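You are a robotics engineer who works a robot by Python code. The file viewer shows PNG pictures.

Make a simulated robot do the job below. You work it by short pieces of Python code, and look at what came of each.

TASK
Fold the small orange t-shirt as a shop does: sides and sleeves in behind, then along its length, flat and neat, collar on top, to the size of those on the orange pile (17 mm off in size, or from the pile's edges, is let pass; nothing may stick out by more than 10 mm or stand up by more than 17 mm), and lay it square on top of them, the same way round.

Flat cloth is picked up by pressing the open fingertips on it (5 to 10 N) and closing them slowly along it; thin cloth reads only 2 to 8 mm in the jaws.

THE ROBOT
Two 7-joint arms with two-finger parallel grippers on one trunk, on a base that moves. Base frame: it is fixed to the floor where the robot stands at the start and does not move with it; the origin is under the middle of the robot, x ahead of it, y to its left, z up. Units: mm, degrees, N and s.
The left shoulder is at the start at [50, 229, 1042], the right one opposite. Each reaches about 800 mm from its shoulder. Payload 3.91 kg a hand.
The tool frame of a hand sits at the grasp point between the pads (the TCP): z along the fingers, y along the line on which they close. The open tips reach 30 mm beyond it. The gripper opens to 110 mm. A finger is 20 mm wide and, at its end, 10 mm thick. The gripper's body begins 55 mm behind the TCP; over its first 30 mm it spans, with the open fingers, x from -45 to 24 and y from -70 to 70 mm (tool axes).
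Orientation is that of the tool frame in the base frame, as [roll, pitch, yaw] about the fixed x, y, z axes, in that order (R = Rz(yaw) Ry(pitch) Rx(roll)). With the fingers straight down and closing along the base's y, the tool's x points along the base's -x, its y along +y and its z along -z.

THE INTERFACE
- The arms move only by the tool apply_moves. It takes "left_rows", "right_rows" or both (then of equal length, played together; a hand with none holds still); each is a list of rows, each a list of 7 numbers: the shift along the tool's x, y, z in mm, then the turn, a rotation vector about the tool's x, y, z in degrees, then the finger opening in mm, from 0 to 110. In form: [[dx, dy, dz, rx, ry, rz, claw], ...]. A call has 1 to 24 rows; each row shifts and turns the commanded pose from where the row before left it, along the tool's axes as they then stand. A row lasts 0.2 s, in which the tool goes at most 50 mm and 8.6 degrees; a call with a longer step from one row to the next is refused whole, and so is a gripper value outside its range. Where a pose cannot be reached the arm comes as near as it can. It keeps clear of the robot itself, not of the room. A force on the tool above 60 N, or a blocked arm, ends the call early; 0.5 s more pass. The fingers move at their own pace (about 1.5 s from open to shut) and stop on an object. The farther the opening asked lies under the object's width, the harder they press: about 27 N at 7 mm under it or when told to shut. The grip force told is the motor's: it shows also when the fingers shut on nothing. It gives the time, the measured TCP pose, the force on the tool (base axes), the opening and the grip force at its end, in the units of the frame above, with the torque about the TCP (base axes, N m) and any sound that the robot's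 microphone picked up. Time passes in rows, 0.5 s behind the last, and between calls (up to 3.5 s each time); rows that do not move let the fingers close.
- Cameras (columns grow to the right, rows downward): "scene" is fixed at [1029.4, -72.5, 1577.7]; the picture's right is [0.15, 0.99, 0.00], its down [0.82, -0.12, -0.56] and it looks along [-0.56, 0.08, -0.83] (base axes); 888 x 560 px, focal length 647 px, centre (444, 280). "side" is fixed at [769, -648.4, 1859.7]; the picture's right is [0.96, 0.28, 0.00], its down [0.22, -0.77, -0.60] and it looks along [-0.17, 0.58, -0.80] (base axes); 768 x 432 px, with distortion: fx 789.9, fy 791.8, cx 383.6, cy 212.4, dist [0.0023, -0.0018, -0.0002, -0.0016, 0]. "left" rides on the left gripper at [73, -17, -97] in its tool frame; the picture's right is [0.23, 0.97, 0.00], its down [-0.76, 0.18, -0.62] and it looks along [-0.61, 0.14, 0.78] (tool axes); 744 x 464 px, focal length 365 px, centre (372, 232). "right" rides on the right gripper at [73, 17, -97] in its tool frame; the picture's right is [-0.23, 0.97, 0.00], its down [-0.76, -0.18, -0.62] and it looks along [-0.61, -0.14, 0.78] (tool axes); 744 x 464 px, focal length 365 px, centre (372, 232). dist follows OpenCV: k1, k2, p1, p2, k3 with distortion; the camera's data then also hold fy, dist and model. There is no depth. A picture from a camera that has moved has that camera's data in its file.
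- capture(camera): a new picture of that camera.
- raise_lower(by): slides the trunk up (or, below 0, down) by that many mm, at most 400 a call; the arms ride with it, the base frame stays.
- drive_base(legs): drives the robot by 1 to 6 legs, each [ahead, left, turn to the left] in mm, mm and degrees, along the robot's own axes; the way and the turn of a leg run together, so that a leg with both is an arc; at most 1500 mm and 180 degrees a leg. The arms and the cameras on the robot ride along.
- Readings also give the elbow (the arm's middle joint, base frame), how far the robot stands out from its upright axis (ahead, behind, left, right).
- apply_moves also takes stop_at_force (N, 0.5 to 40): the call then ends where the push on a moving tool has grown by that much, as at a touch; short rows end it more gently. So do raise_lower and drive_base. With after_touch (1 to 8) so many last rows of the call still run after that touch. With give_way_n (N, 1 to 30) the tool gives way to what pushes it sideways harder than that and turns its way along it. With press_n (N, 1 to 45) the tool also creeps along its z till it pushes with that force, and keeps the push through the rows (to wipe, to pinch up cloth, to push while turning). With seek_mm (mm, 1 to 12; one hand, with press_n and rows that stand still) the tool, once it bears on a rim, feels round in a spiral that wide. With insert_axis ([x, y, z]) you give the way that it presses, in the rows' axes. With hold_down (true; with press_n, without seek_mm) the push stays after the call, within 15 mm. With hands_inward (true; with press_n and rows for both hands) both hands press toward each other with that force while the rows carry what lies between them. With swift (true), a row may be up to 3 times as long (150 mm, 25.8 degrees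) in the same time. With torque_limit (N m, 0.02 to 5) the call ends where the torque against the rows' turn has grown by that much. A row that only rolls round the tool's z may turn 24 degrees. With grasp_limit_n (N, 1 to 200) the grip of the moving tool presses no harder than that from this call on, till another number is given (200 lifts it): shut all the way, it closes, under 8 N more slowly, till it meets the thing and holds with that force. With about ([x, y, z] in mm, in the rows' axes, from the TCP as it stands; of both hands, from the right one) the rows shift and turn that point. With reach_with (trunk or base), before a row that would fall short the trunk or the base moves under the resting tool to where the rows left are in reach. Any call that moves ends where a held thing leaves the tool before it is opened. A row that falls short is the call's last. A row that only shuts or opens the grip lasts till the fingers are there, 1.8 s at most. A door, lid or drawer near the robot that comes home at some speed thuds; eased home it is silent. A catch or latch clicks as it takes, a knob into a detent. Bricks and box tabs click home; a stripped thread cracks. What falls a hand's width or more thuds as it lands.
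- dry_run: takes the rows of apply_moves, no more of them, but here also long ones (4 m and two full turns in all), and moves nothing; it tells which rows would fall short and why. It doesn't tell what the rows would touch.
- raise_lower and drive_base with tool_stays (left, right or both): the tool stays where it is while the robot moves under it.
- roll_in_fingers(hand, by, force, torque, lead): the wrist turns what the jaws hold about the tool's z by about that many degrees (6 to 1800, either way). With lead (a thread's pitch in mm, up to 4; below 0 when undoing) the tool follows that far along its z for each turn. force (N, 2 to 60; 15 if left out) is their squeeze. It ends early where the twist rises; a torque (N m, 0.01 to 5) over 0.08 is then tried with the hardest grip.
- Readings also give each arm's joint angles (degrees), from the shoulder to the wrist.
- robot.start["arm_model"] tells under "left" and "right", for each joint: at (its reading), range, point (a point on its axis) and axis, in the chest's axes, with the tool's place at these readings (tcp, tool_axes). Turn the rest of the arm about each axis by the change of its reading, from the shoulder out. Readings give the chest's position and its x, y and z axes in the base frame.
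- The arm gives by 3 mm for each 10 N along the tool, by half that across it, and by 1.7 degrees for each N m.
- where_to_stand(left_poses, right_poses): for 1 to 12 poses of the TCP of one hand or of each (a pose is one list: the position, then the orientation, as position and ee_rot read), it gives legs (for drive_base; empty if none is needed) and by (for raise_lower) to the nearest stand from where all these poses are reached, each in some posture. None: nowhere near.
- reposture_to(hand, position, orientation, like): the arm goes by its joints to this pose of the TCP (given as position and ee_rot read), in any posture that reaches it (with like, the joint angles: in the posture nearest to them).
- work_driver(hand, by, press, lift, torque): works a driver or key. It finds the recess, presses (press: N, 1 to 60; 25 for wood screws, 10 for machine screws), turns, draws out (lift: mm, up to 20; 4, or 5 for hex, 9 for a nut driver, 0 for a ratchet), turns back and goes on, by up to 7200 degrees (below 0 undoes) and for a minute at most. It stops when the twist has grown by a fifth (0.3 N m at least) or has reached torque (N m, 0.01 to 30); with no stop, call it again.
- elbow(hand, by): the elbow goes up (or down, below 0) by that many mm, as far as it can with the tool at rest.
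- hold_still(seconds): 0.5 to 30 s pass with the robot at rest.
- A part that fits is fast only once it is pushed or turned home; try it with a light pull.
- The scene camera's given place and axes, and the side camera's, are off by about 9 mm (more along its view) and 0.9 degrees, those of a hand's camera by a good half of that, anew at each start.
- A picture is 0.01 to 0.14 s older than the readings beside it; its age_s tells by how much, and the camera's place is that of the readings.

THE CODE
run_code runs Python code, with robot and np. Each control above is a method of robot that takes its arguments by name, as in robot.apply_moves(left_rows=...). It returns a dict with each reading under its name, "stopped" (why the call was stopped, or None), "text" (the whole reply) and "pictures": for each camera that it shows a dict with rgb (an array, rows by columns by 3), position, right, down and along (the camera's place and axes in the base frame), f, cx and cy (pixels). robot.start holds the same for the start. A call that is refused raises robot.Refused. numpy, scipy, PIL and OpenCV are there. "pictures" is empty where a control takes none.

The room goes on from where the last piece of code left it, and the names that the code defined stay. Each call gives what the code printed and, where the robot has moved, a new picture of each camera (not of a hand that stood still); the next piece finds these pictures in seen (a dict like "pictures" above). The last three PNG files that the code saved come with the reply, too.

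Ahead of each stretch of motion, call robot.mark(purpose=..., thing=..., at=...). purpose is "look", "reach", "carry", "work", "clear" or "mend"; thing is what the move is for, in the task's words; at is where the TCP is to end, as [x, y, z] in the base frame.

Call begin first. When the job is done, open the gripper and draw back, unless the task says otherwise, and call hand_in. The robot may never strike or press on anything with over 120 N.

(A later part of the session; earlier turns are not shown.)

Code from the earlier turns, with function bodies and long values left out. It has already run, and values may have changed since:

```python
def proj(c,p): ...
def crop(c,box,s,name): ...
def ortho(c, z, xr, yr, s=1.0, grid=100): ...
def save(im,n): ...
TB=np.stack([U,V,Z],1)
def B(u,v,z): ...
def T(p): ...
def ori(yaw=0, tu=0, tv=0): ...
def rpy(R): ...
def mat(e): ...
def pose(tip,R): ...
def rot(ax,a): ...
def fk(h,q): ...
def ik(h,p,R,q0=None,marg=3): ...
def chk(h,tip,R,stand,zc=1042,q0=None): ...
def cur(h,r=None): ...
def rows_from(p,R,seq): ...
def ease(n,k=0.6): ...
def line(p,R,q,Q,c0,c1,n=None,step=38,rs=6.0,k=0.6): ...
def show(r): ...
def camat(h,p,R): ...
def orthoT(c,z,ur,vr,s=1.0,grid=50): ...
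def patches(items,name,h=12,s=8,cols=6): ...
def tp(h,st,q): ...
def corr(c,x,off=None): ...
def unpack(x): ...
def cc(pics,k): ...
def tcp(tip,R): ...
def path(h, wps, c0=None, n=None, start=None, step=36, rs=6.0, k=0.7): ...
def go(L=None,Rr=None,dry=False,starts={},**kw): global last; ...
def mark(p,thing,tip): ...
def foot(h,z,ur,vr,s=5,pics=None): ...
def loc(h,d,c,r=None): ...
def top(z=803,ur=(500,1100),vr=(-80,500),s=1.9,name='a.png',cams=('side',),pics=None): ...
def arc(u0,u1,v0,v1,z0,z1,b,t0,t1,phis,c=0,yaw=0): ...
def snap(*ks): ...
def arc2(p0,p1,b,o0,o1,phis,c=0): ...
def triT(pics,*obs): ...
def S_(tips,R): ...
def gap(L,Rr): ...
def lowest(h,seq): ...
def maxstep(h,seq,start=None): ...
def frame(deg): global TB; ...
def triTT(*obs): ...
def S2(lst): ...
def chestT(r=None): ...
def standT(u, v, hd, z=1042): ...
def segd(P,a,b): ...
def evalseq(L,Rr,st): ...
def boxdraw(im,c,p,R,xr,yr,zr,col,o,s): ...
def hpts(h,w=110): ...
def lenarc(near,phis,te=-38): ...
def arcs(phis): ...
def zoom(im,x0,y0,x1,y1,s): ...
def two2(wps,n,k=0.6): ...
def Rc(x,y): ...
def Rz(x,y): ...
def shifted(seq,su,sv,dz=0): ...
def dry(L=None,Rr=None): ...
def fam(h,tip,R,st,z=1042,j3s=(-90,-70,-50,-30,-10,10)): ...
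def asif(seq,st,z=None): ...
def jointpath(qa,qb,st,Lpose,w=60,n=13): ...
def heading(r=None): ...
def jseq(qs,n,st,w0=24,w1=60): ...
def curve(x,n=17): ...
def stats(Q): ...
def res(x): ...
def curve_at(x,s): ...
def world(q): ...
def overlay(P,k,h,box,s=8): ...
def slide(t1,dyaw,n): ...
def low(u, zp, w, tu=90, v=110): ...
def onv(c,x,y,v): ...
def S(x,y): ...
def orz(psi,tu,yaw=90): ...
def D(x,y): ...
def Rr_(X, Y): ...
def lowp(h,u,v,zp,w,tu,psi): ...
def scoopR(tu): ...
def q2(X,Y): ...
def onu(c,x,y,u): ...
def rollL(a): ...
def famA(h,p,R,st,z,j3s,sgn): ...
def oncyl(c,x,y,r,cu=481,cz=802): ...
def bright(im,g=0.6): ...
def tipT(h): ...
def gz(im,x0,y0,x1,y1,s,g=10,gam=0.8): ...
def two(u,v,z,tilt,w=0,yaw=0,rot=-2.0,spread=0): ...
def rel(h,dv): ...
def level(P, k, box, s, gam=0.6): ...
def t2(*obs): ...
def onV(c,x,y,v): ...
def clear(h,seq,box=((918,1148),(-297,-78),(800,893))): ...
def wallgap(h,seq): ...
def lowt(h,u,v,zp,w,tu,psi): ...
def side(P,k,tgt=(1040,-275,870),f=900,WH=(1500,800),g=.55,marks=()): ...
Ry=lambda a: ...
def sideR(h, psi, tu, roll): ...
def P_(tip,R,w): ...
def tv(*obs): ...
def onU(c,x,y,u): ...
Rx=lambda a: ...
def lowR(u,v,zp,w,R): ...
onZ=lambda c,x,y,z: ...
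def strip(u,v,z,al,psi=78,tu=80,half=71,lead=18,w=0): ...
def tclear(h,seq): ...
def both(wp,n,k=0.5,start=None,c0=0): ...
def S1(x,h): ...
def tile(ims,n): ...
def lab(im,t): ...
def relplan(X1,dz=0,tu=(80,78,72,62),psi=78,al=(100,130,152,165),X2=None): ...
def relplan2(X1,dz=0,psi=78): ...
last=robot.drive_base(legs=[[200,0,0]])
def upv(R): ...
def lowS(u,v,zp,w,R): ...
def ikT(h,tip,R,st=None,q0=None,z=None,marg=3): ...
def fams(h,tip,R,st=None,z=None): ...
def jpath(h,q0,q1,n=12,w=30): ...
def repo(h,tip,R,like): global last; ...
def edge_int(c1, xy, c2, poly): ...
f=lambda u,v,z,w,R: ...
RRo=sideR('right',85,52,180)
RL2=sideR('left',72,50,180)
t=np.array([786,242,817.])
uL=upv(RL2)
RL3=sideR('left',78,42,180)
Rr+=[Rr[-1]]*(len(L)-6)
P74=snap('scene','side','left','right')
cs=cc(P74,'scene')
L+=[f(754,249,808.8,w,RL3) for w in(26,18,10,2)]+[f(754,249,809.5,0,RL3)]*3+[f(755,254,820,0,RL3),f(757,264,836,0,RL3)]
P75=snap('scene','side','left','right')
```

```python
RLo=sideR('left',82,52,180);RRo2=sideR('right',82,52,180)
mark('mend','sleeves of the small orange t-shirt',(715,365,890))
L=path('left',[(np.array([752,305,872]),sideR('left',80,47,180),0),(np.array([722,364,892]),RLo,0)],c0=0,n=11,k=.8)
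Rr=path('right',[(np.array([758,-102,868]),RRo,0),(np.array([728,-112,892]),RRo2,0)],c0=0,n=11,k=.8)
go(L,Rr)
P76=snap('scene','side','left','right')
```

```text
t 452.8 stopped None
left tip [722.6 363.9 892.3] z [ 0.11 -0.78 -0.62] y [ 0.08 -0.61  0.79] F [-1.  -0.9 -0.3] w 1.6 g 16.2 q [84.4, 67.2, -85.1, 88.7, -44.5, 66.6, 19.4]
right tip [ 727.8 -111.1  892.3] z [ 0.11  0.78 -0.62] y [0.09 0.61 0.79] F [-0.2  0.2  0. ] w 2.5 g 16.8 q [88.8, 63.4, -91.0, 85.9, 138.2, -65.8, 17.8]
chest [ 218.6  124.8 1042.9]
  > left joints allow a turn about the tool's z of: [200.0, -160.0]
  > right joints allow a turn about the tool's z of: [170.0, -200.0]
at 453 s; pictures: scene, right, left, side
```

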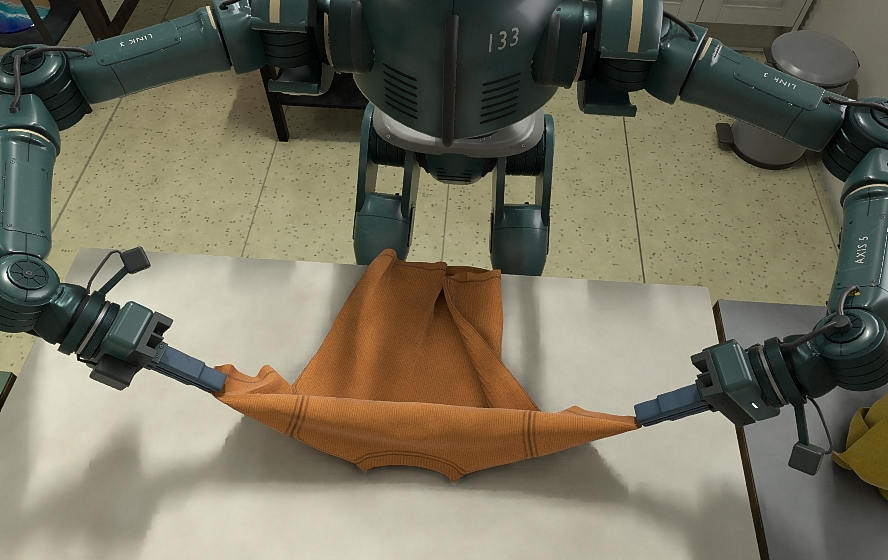

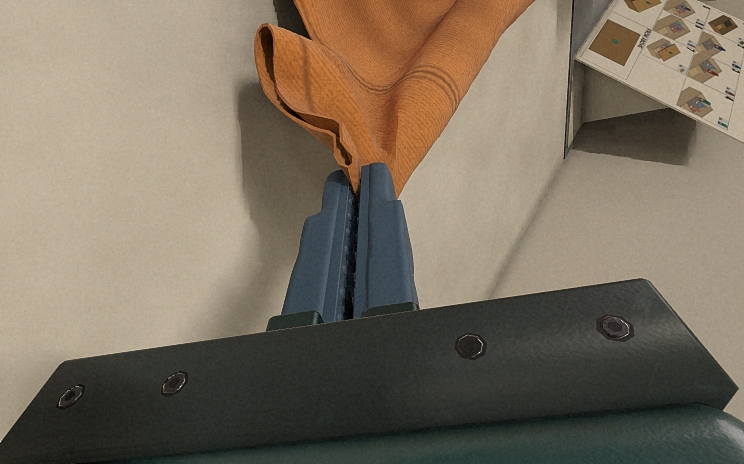

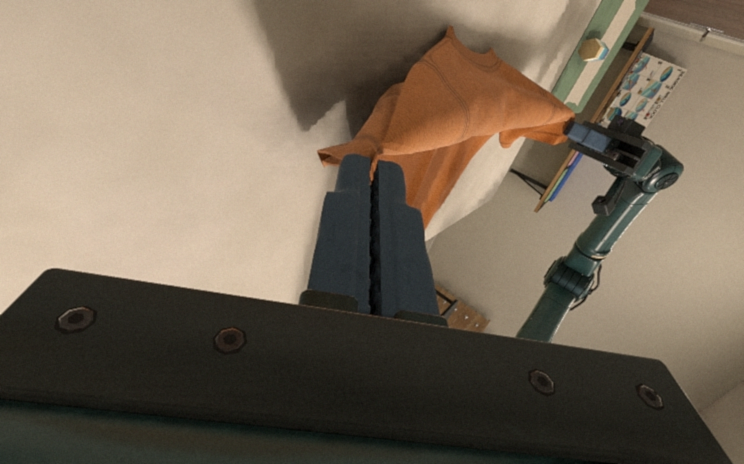

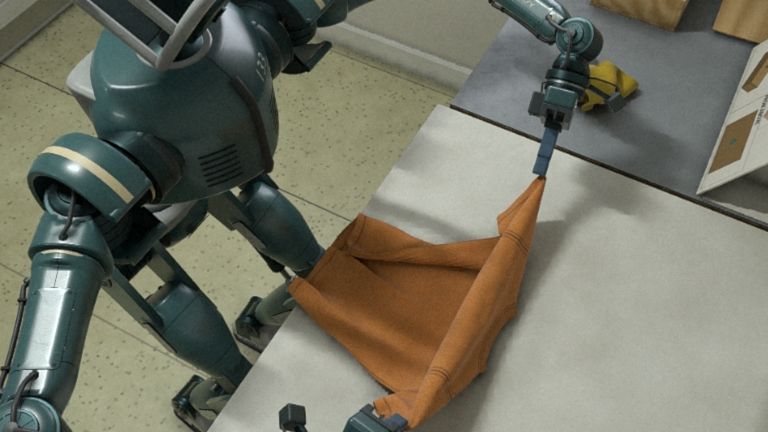

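```python
def cuffs(u,z,half=239,vc=126,psi=82,tu=52,w=0,du=-2):
    return {'left':(np.array([u+du,vc+half,z],float),sideR('left',psi,tu,180),w),'right':(np.array([u-du,vc-half,z],float),sideR('right',psi,tu,180),w)}
wp1=[cuffs(620,1010,tu=58),cuffs(515,1115,tu=66,psi=78),cuffs(462,1165,tu=70,psi=74)]
L,Rr=both(wp1,14,k=.8)
wp2=[cuffs(458,1040,tu=66,psi=74),cuffs(520,945,tu=58,psi=78),cuffs(635,908,tu=52),cuffs(600,860,tu=52),cuffs(550,822,tu=52)]
L2,R2_=both(wp2,10,start=(L[-1][:2],Rr[-1][:2]))
print(dry(L+L2,Rr+R2_))
mark('mend','small orange t-shirt',(462,126,1165))
go(L,Rr)
P77=snap('scene','side','left','right')
```

```text
every row is in reach
t 456.6 stopped None
left tip [ 459.   366.7 1164.9] z [ 0.26 -0.91 -0.34] y [ 0.09 -0.33  0.94] F [-1.2 -0.8 -0.3] w 1.6 g 15.5 q [110.3, 105.5, -59.4, 124.7, -18.0, 74.8, 58.2]
right tip [ 463.3 -111.8 1164.3] z [ 0.26  0.9  -0.34] y [0.1  0.33 0.94] F [-0.2  0.1 -0.2] w 2.5 g 17.0 q [116.4, 101.9, -65.7, 124.9, 159.5, -73.3, 59.8]
chest [ 218.5  125.2 1041.4]
  > left joints allow a turn about the tool's z of: [240.0, -160.0]
  > right joints allow a turn about the tool's z of: [110.0, -240.0]
at 458 s; pictures: scene, right, left, side
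```

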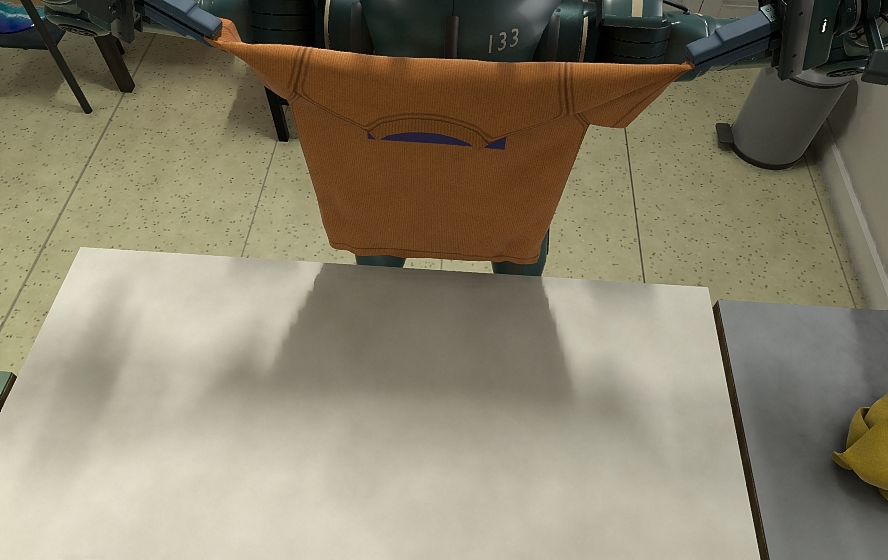

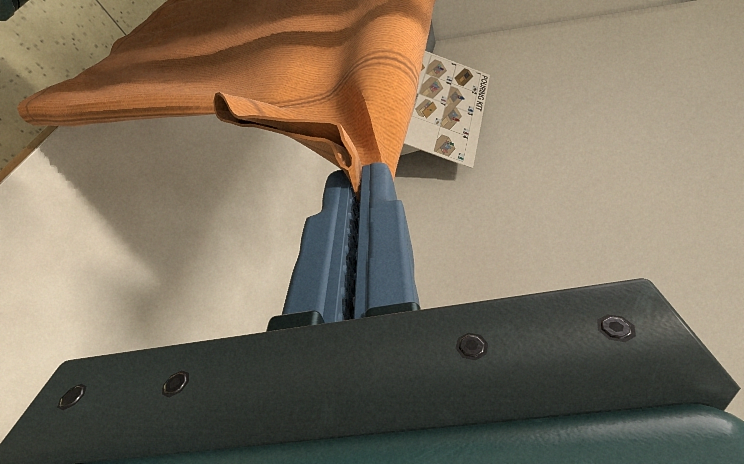

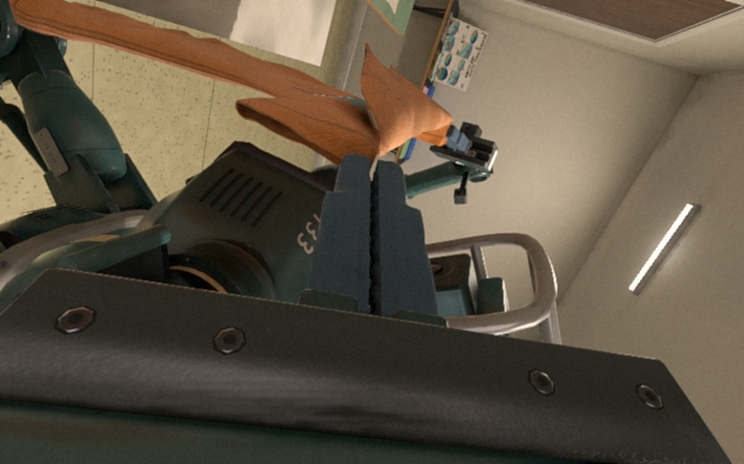

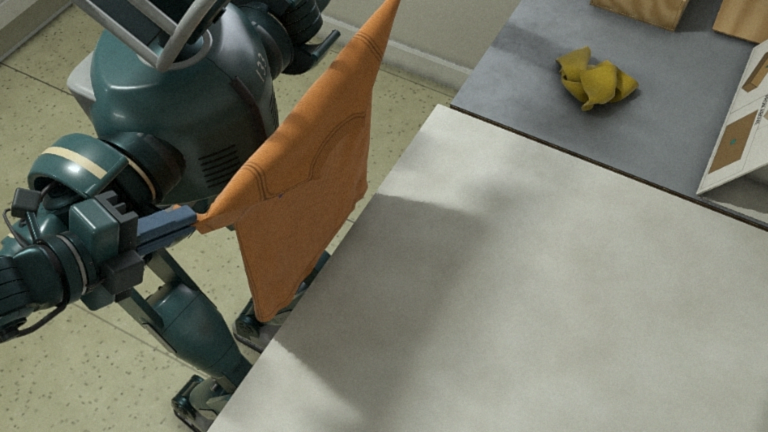

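```python
wp2=[cuffs(458,1050,tu=66,psi=74),cuffs(500,955,tu=60,psi=78),cuffs(590,922,tu=54),cuffs(650,908,tu=52)]
La,Ra=both(wp2,13,k=.7)
wp3=[cuffs(625,880),cuffs(590,848),cuffs(558,822)]
Lb,Rb=both(wp3,9,k=.8,start=(La[-1][:2],Ra[-1][:2]))
print(tclear('left',La+Lb).min(),tclear('right',Ra+Rb).min())
go(La+Lb,Ra+Rb)
P78=snap('scene','side','left','right')
```

```text
14.0 14.0
t 462.5 stopped None
left tip [556.  364.2 822.2] z [ 0.11 -0.78 -0.61] y [ 0.08 -0.61  0.79] F [-1.  -0.4 -0.2] w 1.6 g 15.7 q [82.3, 94.4, -100.0, 122.5, -46.0, 50.7, 11.7]
right tip [ 560.2 -112.1  822.4] z [ 0.12  0.78 -0.61] y [0.08 0.6  0.79] F [ 0.1  0.1 -0.1] w 2.5 g 16.6 q [86.0, 90.8, -103.2, 121.0, 134.0, -50.5, 12.5]
chest [ 218.5  125.2 1041.1]
  > left joints allow a turn about the tool's z of: [180.0, -160.0]
  > right joints allow a turn about the tool's z of: [160.0, -180.0]
at 462 s; pictures: scene, right, left, side
```

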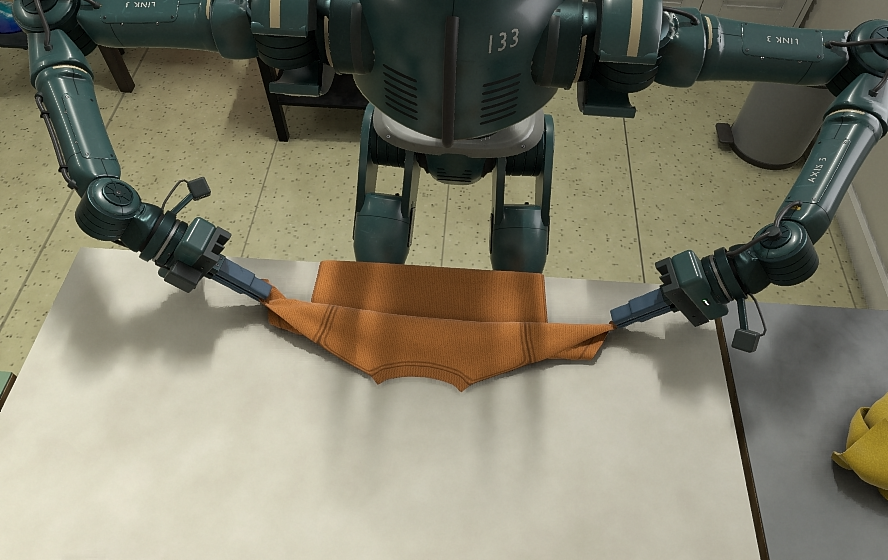

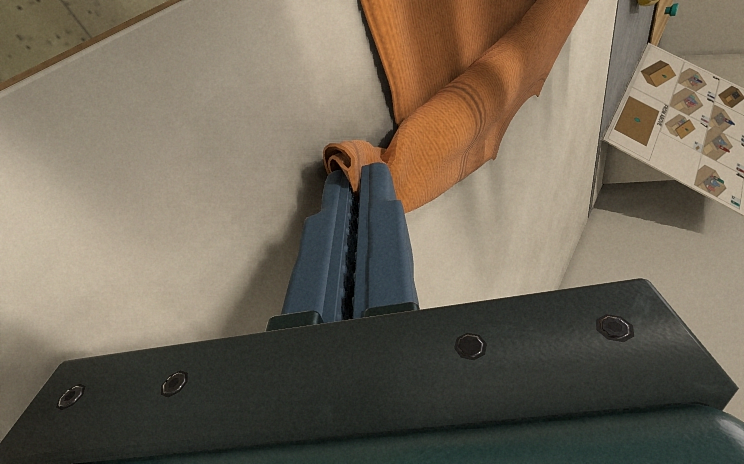

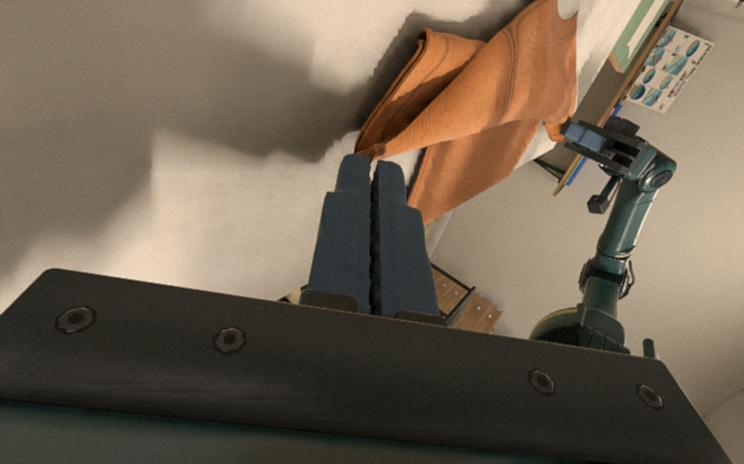

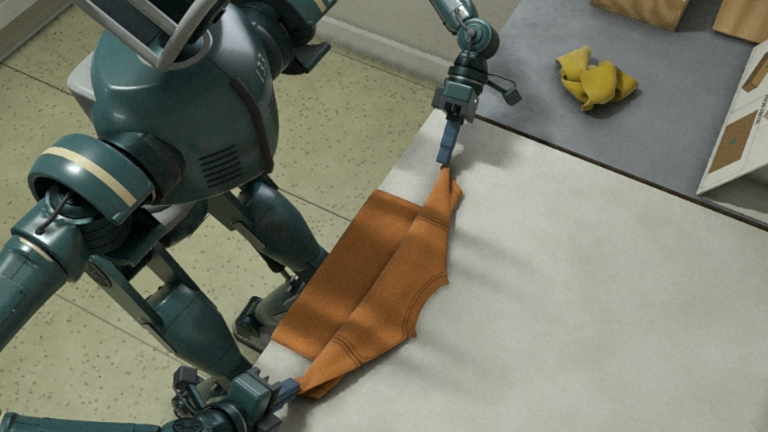

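```python
wp=[cuffs(600,842),cuffs(660,842),cuffs(715,830)]
L,Rr=both(wp,11,k=.7)
go(L,Rr)
P79=snap('scene','side','left','right')
```

```text
t 465.1 stopped None
left tip [712.5 364.4 829.5] z [ 0.1  -0.78 -0.62] y [ 0.09 -0.61  0.79] F [-1.4 -0.6  0.1] w 1.6 g 15.6 q [87.0, 67.4, -99.9, 89.1, -38.1, 58.5, 9.1]
right tip [ 717.5 -111.9  829.2] z [ 0.1   0.78 -0.62] y [0.08 0.61 0.79] F [-0.3 -0.3 -0.1] w 2.5 g 15.9 q [88.3, 63.6, -101.7, 86.6, 143.0, -58.5, 8.4]
chest [ 218.4  125.1 1042.3]
  > left joints allow a turn about the tool's z of: [190.0, -180.0]
  > right joints allow a turn about the tool's z of: [170.0, -190.0]
at 466 s; pictures: scene, right, left, side
```

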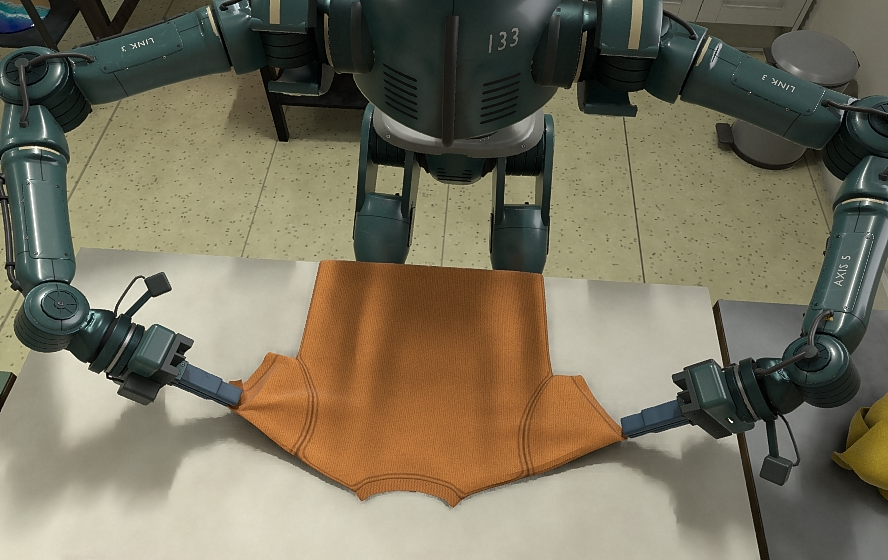

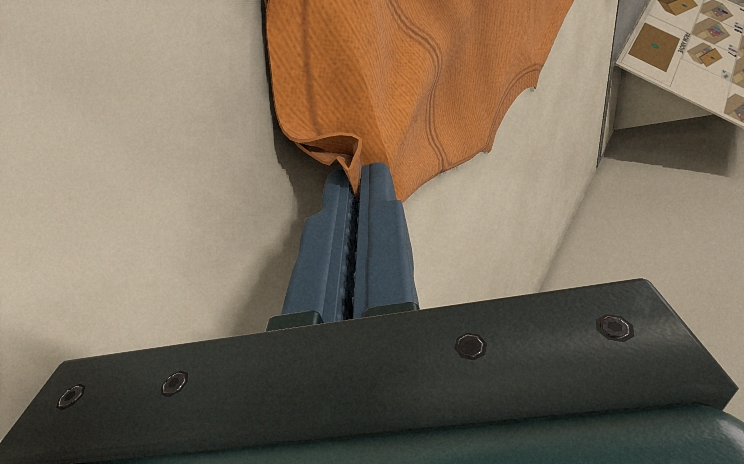

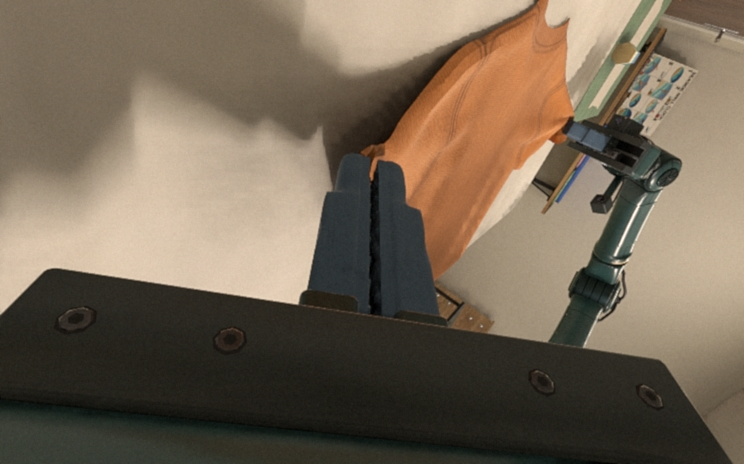

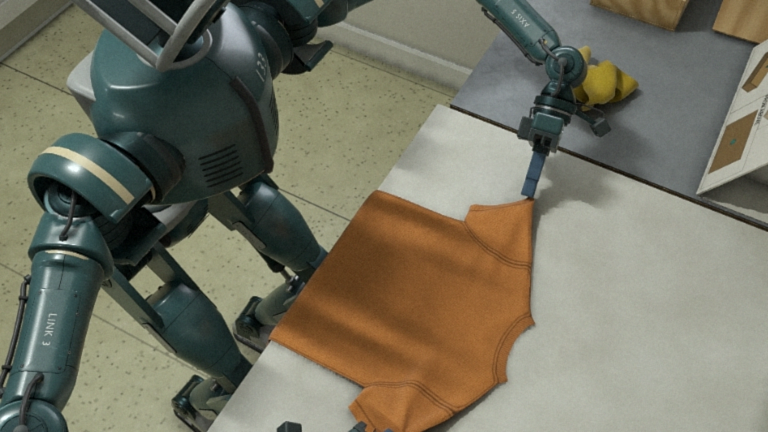

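```python
save(orthoT(cc(P79,'scene'),804,(440,860),(-160,410),2.2),'a.png')
```

```text
at 466 s; pictures: a.png
```

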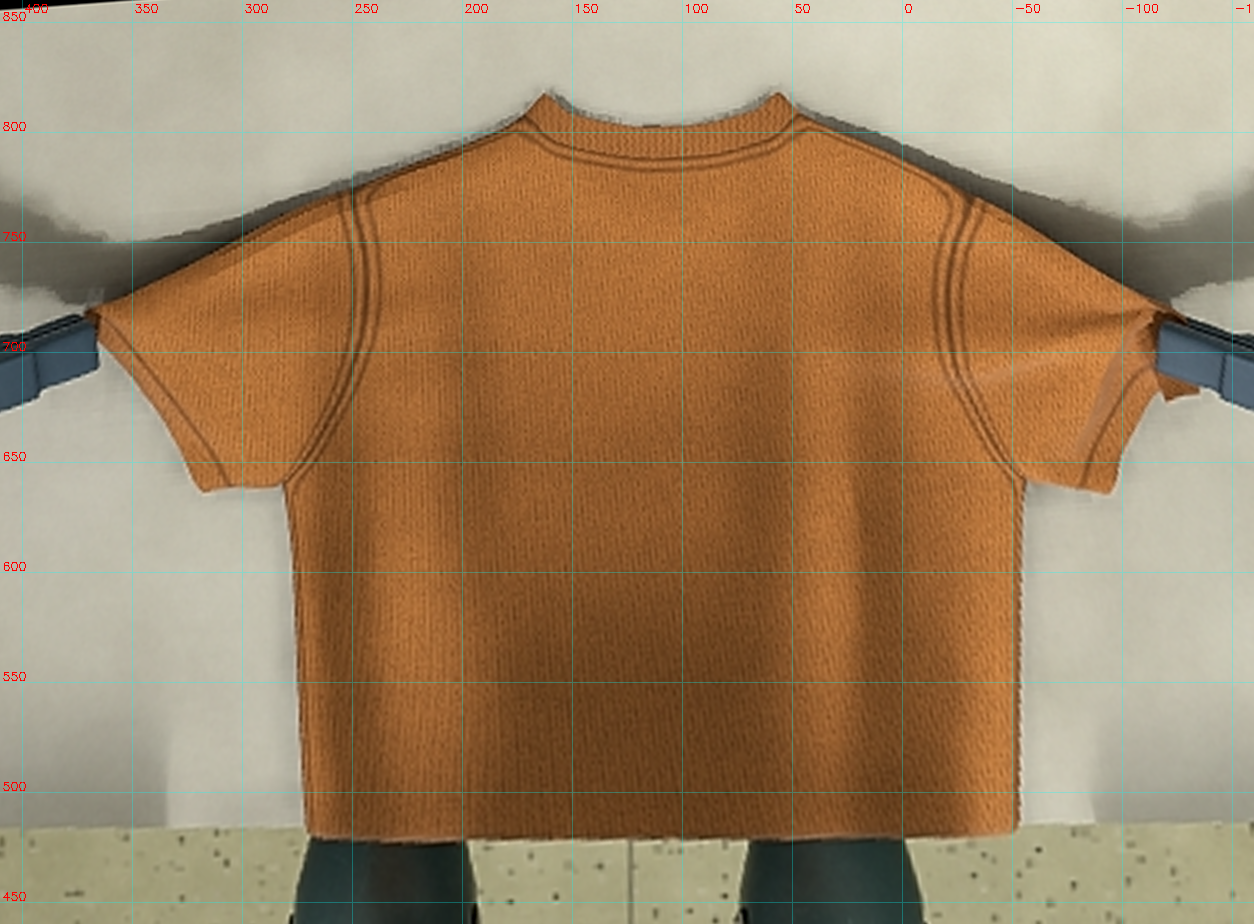

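```python
def armpts(h,q):
    p,R,pts=fk(h,q);return pts
def chk(h,poses,st,q0,z=None):
    out=[];q=np.array(q0,float)
    for tip,R in poses:
        q,e=ikT(h,tip,R,st,q,z);pts=armpts(h,q)
        out.append((q.round().astype(int).tolist(),round(e,1),'el',pts[3].round().tolist(),'wr',pts[5].round().tolist()))
    return out
RV=lambda yaw,tv,tu=0:ori(yaw,tu,tv)
print((TB.T@RV(180,-20)).round(2),(TB.T@cur('left')[1]).round(2))
posesL=[((784,364,815),sideR('left',82,52,180)),((784,290,930),RV(180,-35)),((784,200,965),RV(180,-15)),((784,60,824),RV(180,10))]
for st in[(230,290,-25),(200,330,-35),(230,250,-30),(200,280,-35)]:
  for yaw in(0,180):
    posesR=[((500,262,803),RV(yaw,0)),((500,205,880),RV(yaw,10)),((500,145,818),RV(yaw,25))]
    print(st,yaw)
    if yaw==0:
        for o in chk('left',posesL,st,last['left_joint angles']): print('  L',o)
    for o in chk('right',posesR,st,last['right_joint angles']): print('  R',o)
```

```text
[[ 1.   -0.    0.  ]
 [-0.   -0.94 -0.34]
 [ 0.    0.34 -0.94]] [[ 0.99  0.09  0.1 ]
 [ 0.14 -0.61 -0.78]
 [-0.01  0.79 -0.62]]
(230, 290, -25) 0
  L ([86, 84, -103, 105, -47, 38, 26], np.float64(0.0), 'el', [102.0, 535.0, -8.0], 'wr', [376.0, 447.0, -92.0])
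  L ([109, 65, -102, 100, -62, 64, 56], np.float64(0.0), 'el', [191.0, 502.0, 45.0], 'wr', [449.0, 349.0, 68.0])
  L ([116, 36, -106, 82, -64, 79, 68], np.float64(0.0), 'el', [287.0, 397.0, 110.0], 'wr', [516.0, 204.0, 135.0])
  L ([92, -19, -115, 8, -71, 96, 51], np.float64(1.8), 'el', [337.0, 109.0, -1.0], 'wr', [613.0, -8.0, -2.0])
  R ([109, -6, -106, 111, 102, -67, 87], np.float64(0.0), 'el', [342.0, -177.0, 93.0], 'wr', [257.0, 89.0, -19.0])
  R ([111, 15, -98, 119, 110, -69, 75], np.float64(0.0), 'el', [335.0, -291.0, 108.0], 'wr', [297.0, 2.0, 54.0])
  R ([98, 36, -104, 124, 104, -57, 57], np.float64(0.0), 'el', [311.0, -395.0, 32.0], 'wr', [345.0, -102.0, -25.0])
(230, 290, -25) 180
  R ([-12, -20, -54, 122, 153, 112, 11], np.float64(120.9), 'el', [4.0, -108.0, -282.0], 'wr', [197.0, 46.0, -110.0])
  R ([-12, -20, -46, 134, 161, 112, 6], np.float64(172.2), 'el', [3.0, -109.0, -283.0], 'wr', [208.0, -21.0, -82.0])
  R ([-20, -20, -38, 139, 161, 112, -3], np.float64(160.0), 'el', [-32.0, -111.0, -276.0], 'wr', [208.0, -63.0, -101.0])
(200, 330, -35) 0
  L ([84, 92, -102, 106, -48, 36, 27], np.float64(0.0), 'el', [57.0, 540.0, -5.0], 'wr', [341.0, 490.0, -92.0])
  L ([106, 73, -98, 100, -67, 67, 59], np.float64(0.0), 'el', [154.0, 520.0, 28.0], 'wr', [429.0, 406.0, 68.0])
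  L ([113, 44, -102, 80, -69, 84, 71], np.float64(0.0), 'el', [268.0, 432.0, 90.0], 'wr', [520.0, 275.0, 135.0])
  L ([91, -10, -108, 8, -78, 96, 52], np.float64(9.6), 'el', [352.0, 156.0, -1.0], 'wr', [644.0, 85.0, -1.0])
  R ([108, -9, -106, 101, 104, -69, 70], np.float64(0.0), 'el', [340.0, -160.0, 86.0], 'wr', [285.0, 116.0, -19.0])
  R ([109, 9, -98, 106, 112, -72, 58], np.float64(0.0), 'el', [343.0, -259.0, 99.0], 'wr', [339.0, 38.0, 54.0])
  R ([95, 25, -101, 107, 111, -64, 40], np.float64(0.0), 'el', [337.0, -345.0, 23.0], 'wr', [405.0, -56.0, -25.0])
(200, 330, -35) 180
  R ([0, -20, -54, 114, 161, 112, 9], np.float64(124.6), 'el', [60.0, -108.0, -286.0], 'wr', [229.0, 71.0, -113.0])
  R ([-3, -20, -47, 126, 161, 112, 1], np.float64(183.2), 'el', [46.0, -109.0, -287.0], 'wr', [231.0, 11.0, -82.0])
  R ([-9, -20, -37, 128, 161, 112, -8], np.float64(186.8), 'el', [22.0, -112.0, -286.0], 'wr', [250.0, -26.0, -109.0])
(230, 250, -30) 0
  L ([84, 97, -102, 106, -42, 43, 17], np.float64(0.0), 'el', [30.0, 539.0, -2.0], 'wr', [316.0, 512.0, -92.0])
  L ([104, 80, -93, 105, -65, 71, 54], np.float64(0.0), 'el', [122.0, 531.0, 17.0], 'wr', [397.0, 421.0, 68.0])
  L ([113, 52, -97, 93, -71, 86, 71], np.float64(0.0), 'el', [241.0, 461.0, 78.0], 'wr', [476.0, 283.0, 135.0])
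  L ([98, 9, -107, 53, -77, 91, 71], np.float64(0.0), 'el', [357.0, 261.0, 35.0], 'wr', [594.0, 79.0, -2.0])
  R ([109, -17, -104, 102, 105, -68, 84], np.float64(0.1), 'el', [326.0, -117.0, 89.0], 'wr', [228.0, 145.0, -19.0])
  R ([110, 3, -95, 112, 110, -69, 76], np.float64(0.0), 'el', [342.0, -226.0, 107.0], 'wr', [275.0, 63.0, 54.0])
  R ([97, 23, -102, 119, 103, -57, 61], np.float64(0.0), 'el', [341.0, -332.0, 32.0], 'wr', [333.0, -36.0, -25.0])
(230, 250, -30) 180
  R ([-5, -20, -62, 115, 161, 112, 21], np.float64(123.2), 'el', [33.0, -106.0, -285.0], 'wr', [181.0, 90.0, -112.0])
  R ([-11, -20, -56, 130, 161, 112, 12], np.float64(169.5), 'el', [5.0, -107.0, -282.0], 'wr', [185.0, 21.0, -78.0])
  R ([-20, -20, -46, 136, 161, 112, 1], np.float64(152.5), 'el', [-35.0, -109.0, -274.0], 'wr', [194.0, -26.0, -98.0])
(200, 280, -35) 0
  L ([84, 98, -102, 103, -42, 42, 18], np.float64(0.0), 'el', [25.0, 539.0, -1.0], 'wr', [312.0, 531.0, -92.0])
  L ([104, 81, -93, 101, -66, 71, 54], np.float64(0.0), 'el', [117.0, 532.0, 15.0], 'wr', [400.0, 447.0, 68.0])
  L ([112, 53, -97, 87, -72, 87, 70], np.float64(0.0), 'el', [238.0, 465.0, 74.0], 'wr', [492.0, 316.0, 135.0])
  L ([96, 9, -107, 41, -79, 93, 65], np.float64(0.0), 'el', [358.0, 257.0, 24.0], 'wr', [626.0, 124.0, -2.0])
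  R ([113, -19, -108, 96, 111, -64, 72], np.float64(0.0), 'el', [316.0, -109.0, 107.0], 'wr', [256.0, 157.0, -19.0])
  R ([114, 0, -101, 104, 117, -66, 62], np.float64(0.0), 'el', [334.0, -212.0, 125.0], 'wr', [311.0, 79.0, 54.0])
  R ([100, 18, -105, 108, 114, -56, 46], np.float64(0.0), 'el', [347.0, -305.0, 49.0], 'wr', [376.0, -15.0, -25.0])
(200, 280, -35) 180
  R ([-2, -20, -61, 113, 161, 112, 16], np.float64(128.4), 'el', [50.0, -107.0, -285.0], 'wr', [195.0, 92.0, -112.0])
  R ([-6, -20, -55, 126, 161, 112, 8], np.float64(179.6), 'el', [33.0, -108.0, -285.0], 'wr', [202.0, 33.0, -80.0])
  R ([-13, -20, -45, 129, 161, 112, -2], np.float64(175.3), 'el', [0.0, -110.0, -282.0], 'wr', [219.0, -7.0, -103.0])
at 466 s; pictures: none, as the robot has not moved
```

```python
wp=[cuffs(760,824),cuffs(786,815,half=240)]
L,Rr=both(wp,7,k=.8)
t,RR,_=wp[-1]['right'];uR=upv(RR)
Rr+=[P_(t+uR*5,RR,14),P_(t+uR*11,RR,26),P_(t+uR*12+[-2,-12,-1],RR,28),P_(t+uR*13+[-4,-32,2],RR,30)]
Rr+=path('right',[(np.array([765,-140,885]),sideR('right',82,42,180),36),(np.array([670,-40,915]),ori(0,0,12),46)],c0=30,start=Rr[-1][:2],n=9,k=.5)
L+=[L[-1]]*(len(Rr)-len(L))
print(tclear('left',L).min(),tclear('right',Rr))
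mark('mend','small orange t-shirt',(786,126,815))
go(L,Rr)
P80=snap('scene','side')
save(orthoT(cc(P80,'scene'),804,(420,890),(-180,410),2.2),'a.png')
```

```text
7.0 [ 21.  21.  19.  16.  13.   9.   7.   6.   6.   5.   8.  28.  54.  70.  81.  90.  98. 103. 106. 108.]
t 470.5 stopped None
left tip [784.4 366.  815.2] z [ 0.12 -0.78 -0.62] y [ 0.09 -0.61  0.79] F [-1.3 -0.7 -0.1] w 1.6 g 15.6 q [83.7, 54.3, -97.4, 67.8, -34.8, 64.1, 3.3]
right tip [670.4 -40.9 914.9] z [ 0.    0.21 -0.98] y [0.   0.98 0.21] F [ 0.1 -0.3 -0.6] w 46.7 g 0.1 q [113.0, 45.8, -104.1, 102.0, 113.3, -79.8, 52.9]
chest [ 218.5  125.  1041.9]
  > left joints allow a turn about the tool's z of: [180.0, -190.0]
  > right joints allow a turn about the tool's z of: [140.0, -230.0]
at 471 s; pictures: scene, right, left, side, a.png
```

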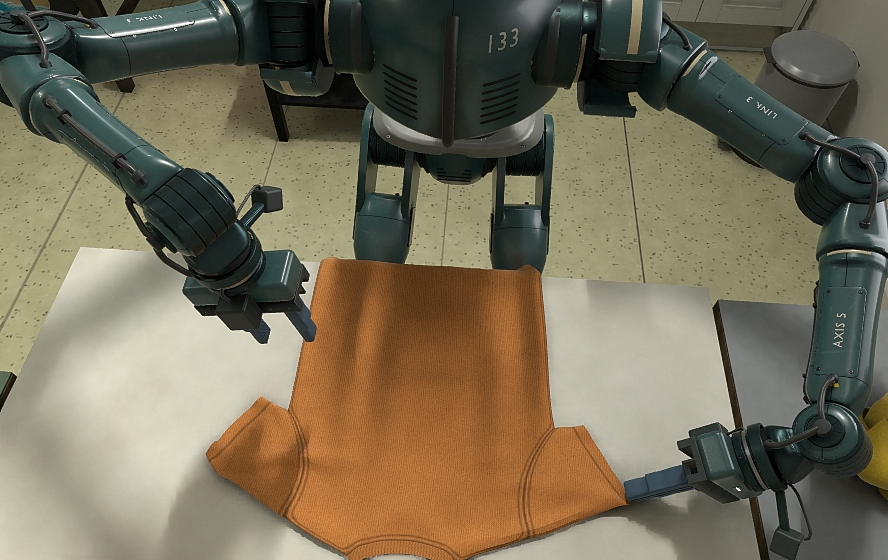

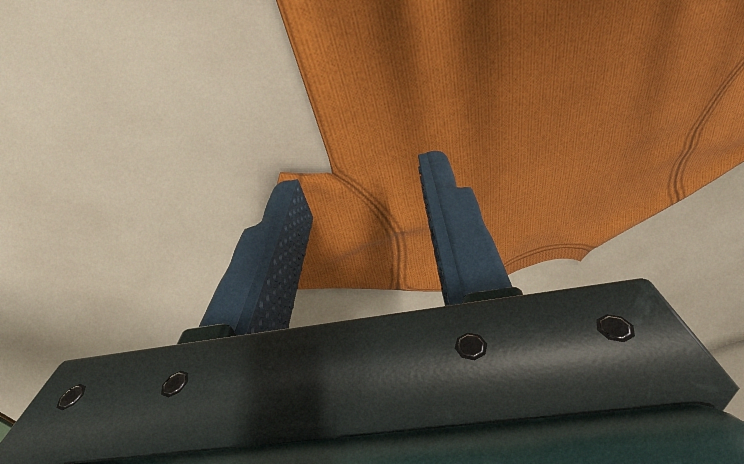

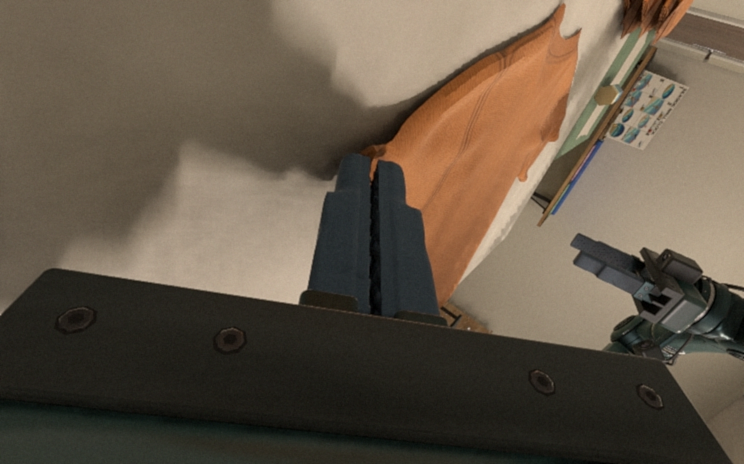

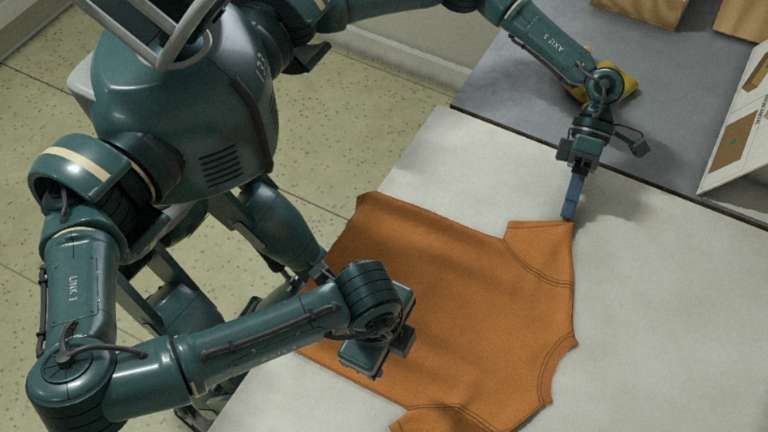

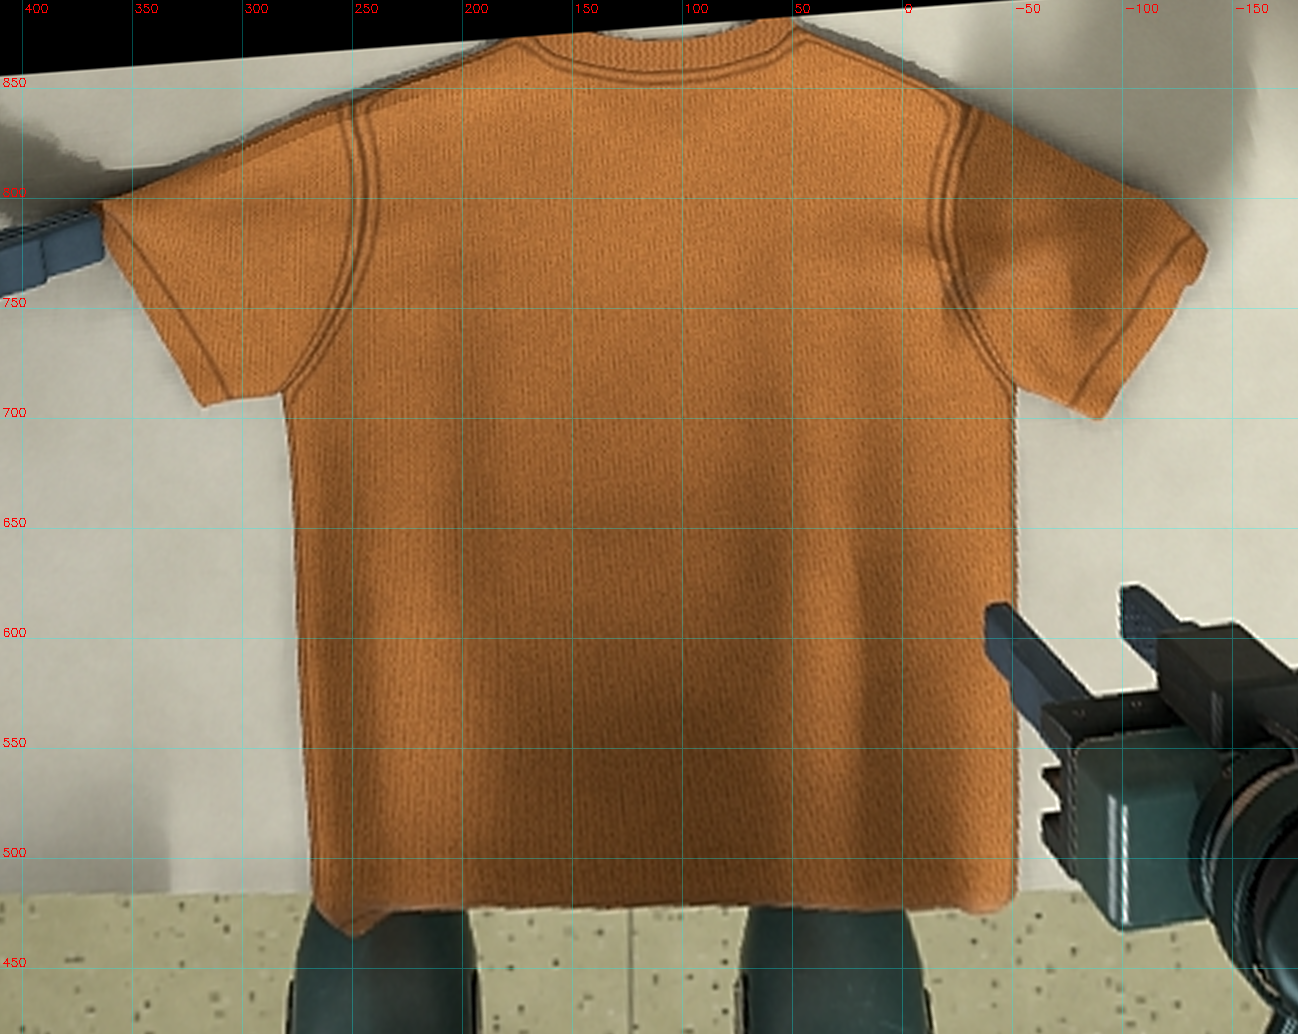

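```python
cd=cc(P80,'side');cs=cc(P80,'scene')
print('sign corner',onZ(cd,698,192,800),'yellow',onZ(cd,598,85,820),'bin foot',onZ(cs,720,135,0),onZ(cs,770,165,0),'stool',onZ(cs,283,140,0),'wall foot',onZ(cs,860,250,0))
print('table corner L',onZ(cs,709,288,800))
st=(230,255,-26)
foldL=[((784,330,885),sideR('left',84,44,180),0),((784,262,950),RV(180,-28),0),((784,190,962),RV(180,-16),0),((784,115,915),RV(180,-4),0),((784,62,826),RV(180,8),0)]
foldR=[((500,256,835),RV(0,0),0),((500,232,868),RV(0,4),0),((500,200,875),RV(0,10),0),((500,168,858),RV(0,18),0),((500,144,820),RV(0,25),0)]
Ls=[P_(*x) for x in[(tipT('left'),cur('left')[1],0)]*3+foldL]
Rs=[P_(*x) for x in[((520,200,900),RV(0,0),50),((500,265,850),RV(0,0),50),((500,265,801),RV(0,0),50)]+foldR]
print(dry(asif(Ls,st),asif(Rs,st)))
print(gap(Ls,Rs))
```

```text
sign corner [965.4 536.2 800. ] yellow [729.7 678.4 820. ] bin foot [-723.6 1015.8    0. ] [-592.7 1160.8    0. ] stool [-567.3 -486.6    0. ] wall foot [-252.9 1362.7    0. ]
table corner L [482.3 510.  800. ]
right hand would fall short: row 2, 3 (row 2: the arm would meet the robot's body; short by 5.0 mm and 0.0 degrees; another posture of the arm reaches the last pose; with reach_with the robot looks for a place from which the rows are in reach)
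[252. 229. 223. 212. 195. 187. 179. 178.]
at 471 s; pictures: scene, side
```

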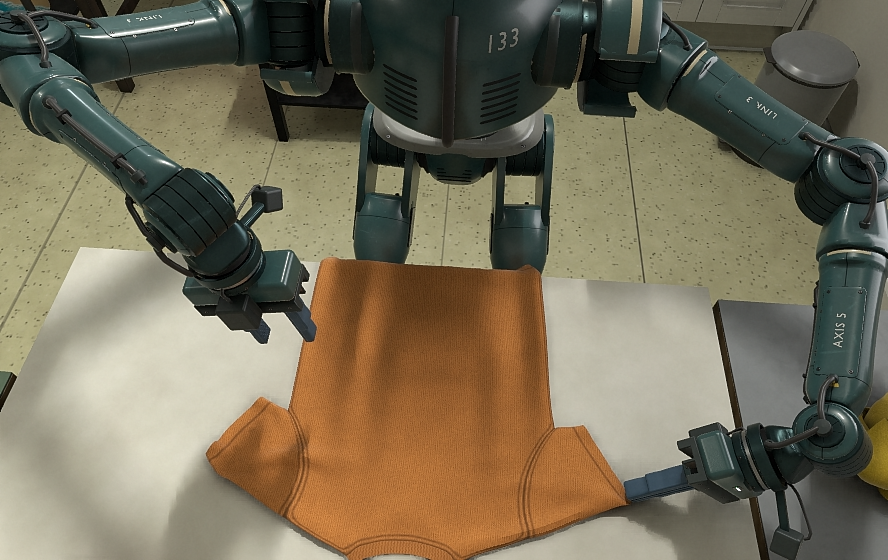

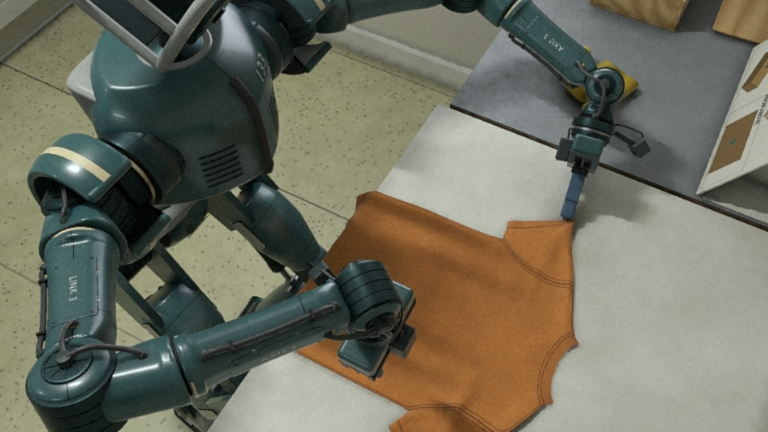

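```python
for st,z in[((205,255,-28),1042),((190,255,-30),1042),((205,275,-30),1042),((215,255,-26),1120),((190,240,-28),1080)]:
    Rs=[P_(*x) for x in[((520,200,900),RV(0,0),50),((495,268,850),RV(0,0),50),((495,268,798),RV(0,0),50)]+foldR]
    print(st,z,dry(asif(Ls,st,z),asif(Rs,st,z))[:330])
```

```text
(205, 255, -28) 1042 every row is in reach
(190, 255, -30) 1042 every row is in reach
(205, 275, -30) 1042 every row is in reach
(215, 255, -26) 1120 every row is in reach
(190, 240, -28) 1080 every row is in reach
at 471 s; pictures: scene, side
```

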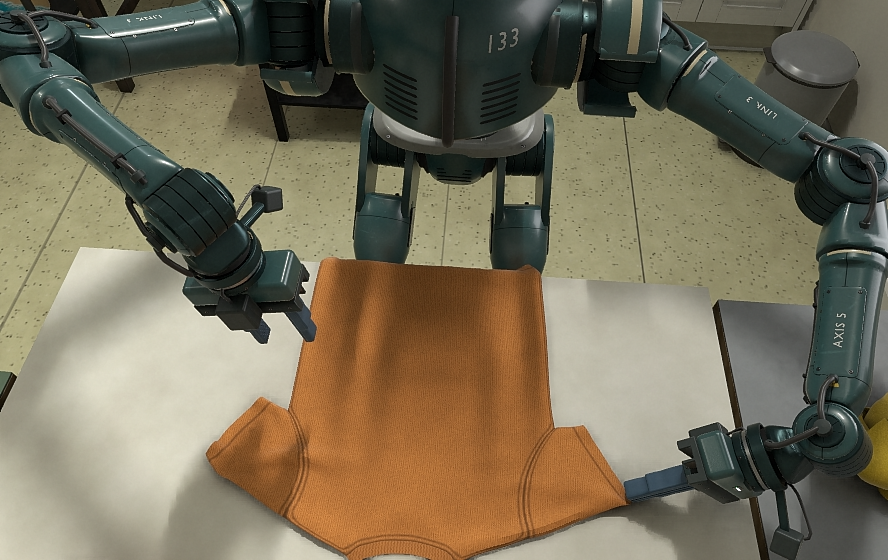

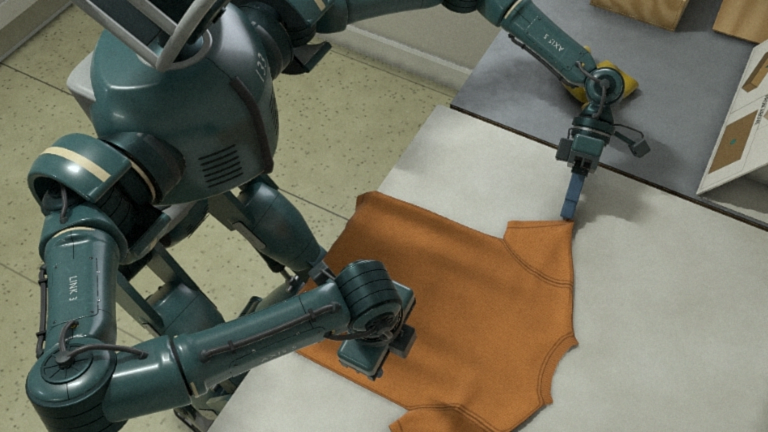

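```python
def legto(u,v,hd):
    c=T(last['chest position']);h0=heading();d=np.array([u-c[0],v-c[1]]);th=np.radians(hd-h0);m=np.radians(h0)+th/2
    Rm=np.array([[np.cos(m),np.sin(m)],[-np.sin(m),np.cos(m)]]);k=1 if abs(th)<1e-3 else (th/2)/np.sin(th/2)
    a=Rm@d*k;return [float(a[0]),float(a[1]),float(hd-h0)]
lg=legto(200,258,-29);print(lg)
mark('reach','left side of the small orange t-shirt',(500,265,803))
last=robot.drive_base(legs=[lg],tool_stays='left');show(last);print(heading())
Rr=path('right',[(np.array([520,150,900]),RV(0,4),50),(np.array([488,262,858]),RV(0,0),50)],n=12,k=.8)
print(tclear('right',Rr).min())
go(None,Rr)
P81=snap('scene','side','left','right')
```

```text
[-52.60367162532994, 125.01360013569366, -28.226492816632017]
t 475.0 stopped None
left tip [783.4 367.5 815.2] z [ 0.11 -0.78 -0.62] y [ 0.08 -0.61  0.79] F [-0.7 -0.3  0. ] w 1.6 g 15.5 q [82.9, 90.4, -99.9, 98.6, -40.4, 44.1, 16.0]
right tip [ 518.8 -101.1  915. ] z [ 0.1   0.18 -0.98] y [0.47 0.86 0.21] F [-0.2  0.1 -0.1] w 46.7 g 0.0 q [112.8, 45.9, -104.1, 102.1, 113.2, -79.6, 52.8]
chest [ 199.1  258.9 1043.2]
-29.01387724632344
58.0
t 477.8 stopped None
left tip [783.6 367.3 815.1] z [ 0.11 -0.78 -0.62] y [ 0.08 -0.61  0.79] F [-0.7 -0.2  0. ] w 1.6 g 15.5 q [83.0, 90.4, -99.9, 98.6, -40.5, 44.2, 16.1]
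right tip [487.3 261.8 857.7] z [-0. -0. -1.] y [-0.  1. -0.] F [0.1 0.1 0. ] w 49.7 g 0.0 q [113.7, -13.5, -98.9, 99.7, 111.4, -72.8, 79.1]
chest [ 199.3  258.8 1043. ]
  > right joints allow a turn about the tool's z of: [100.0, -250.0]
at 478 s; pictures: scene, right, side
```

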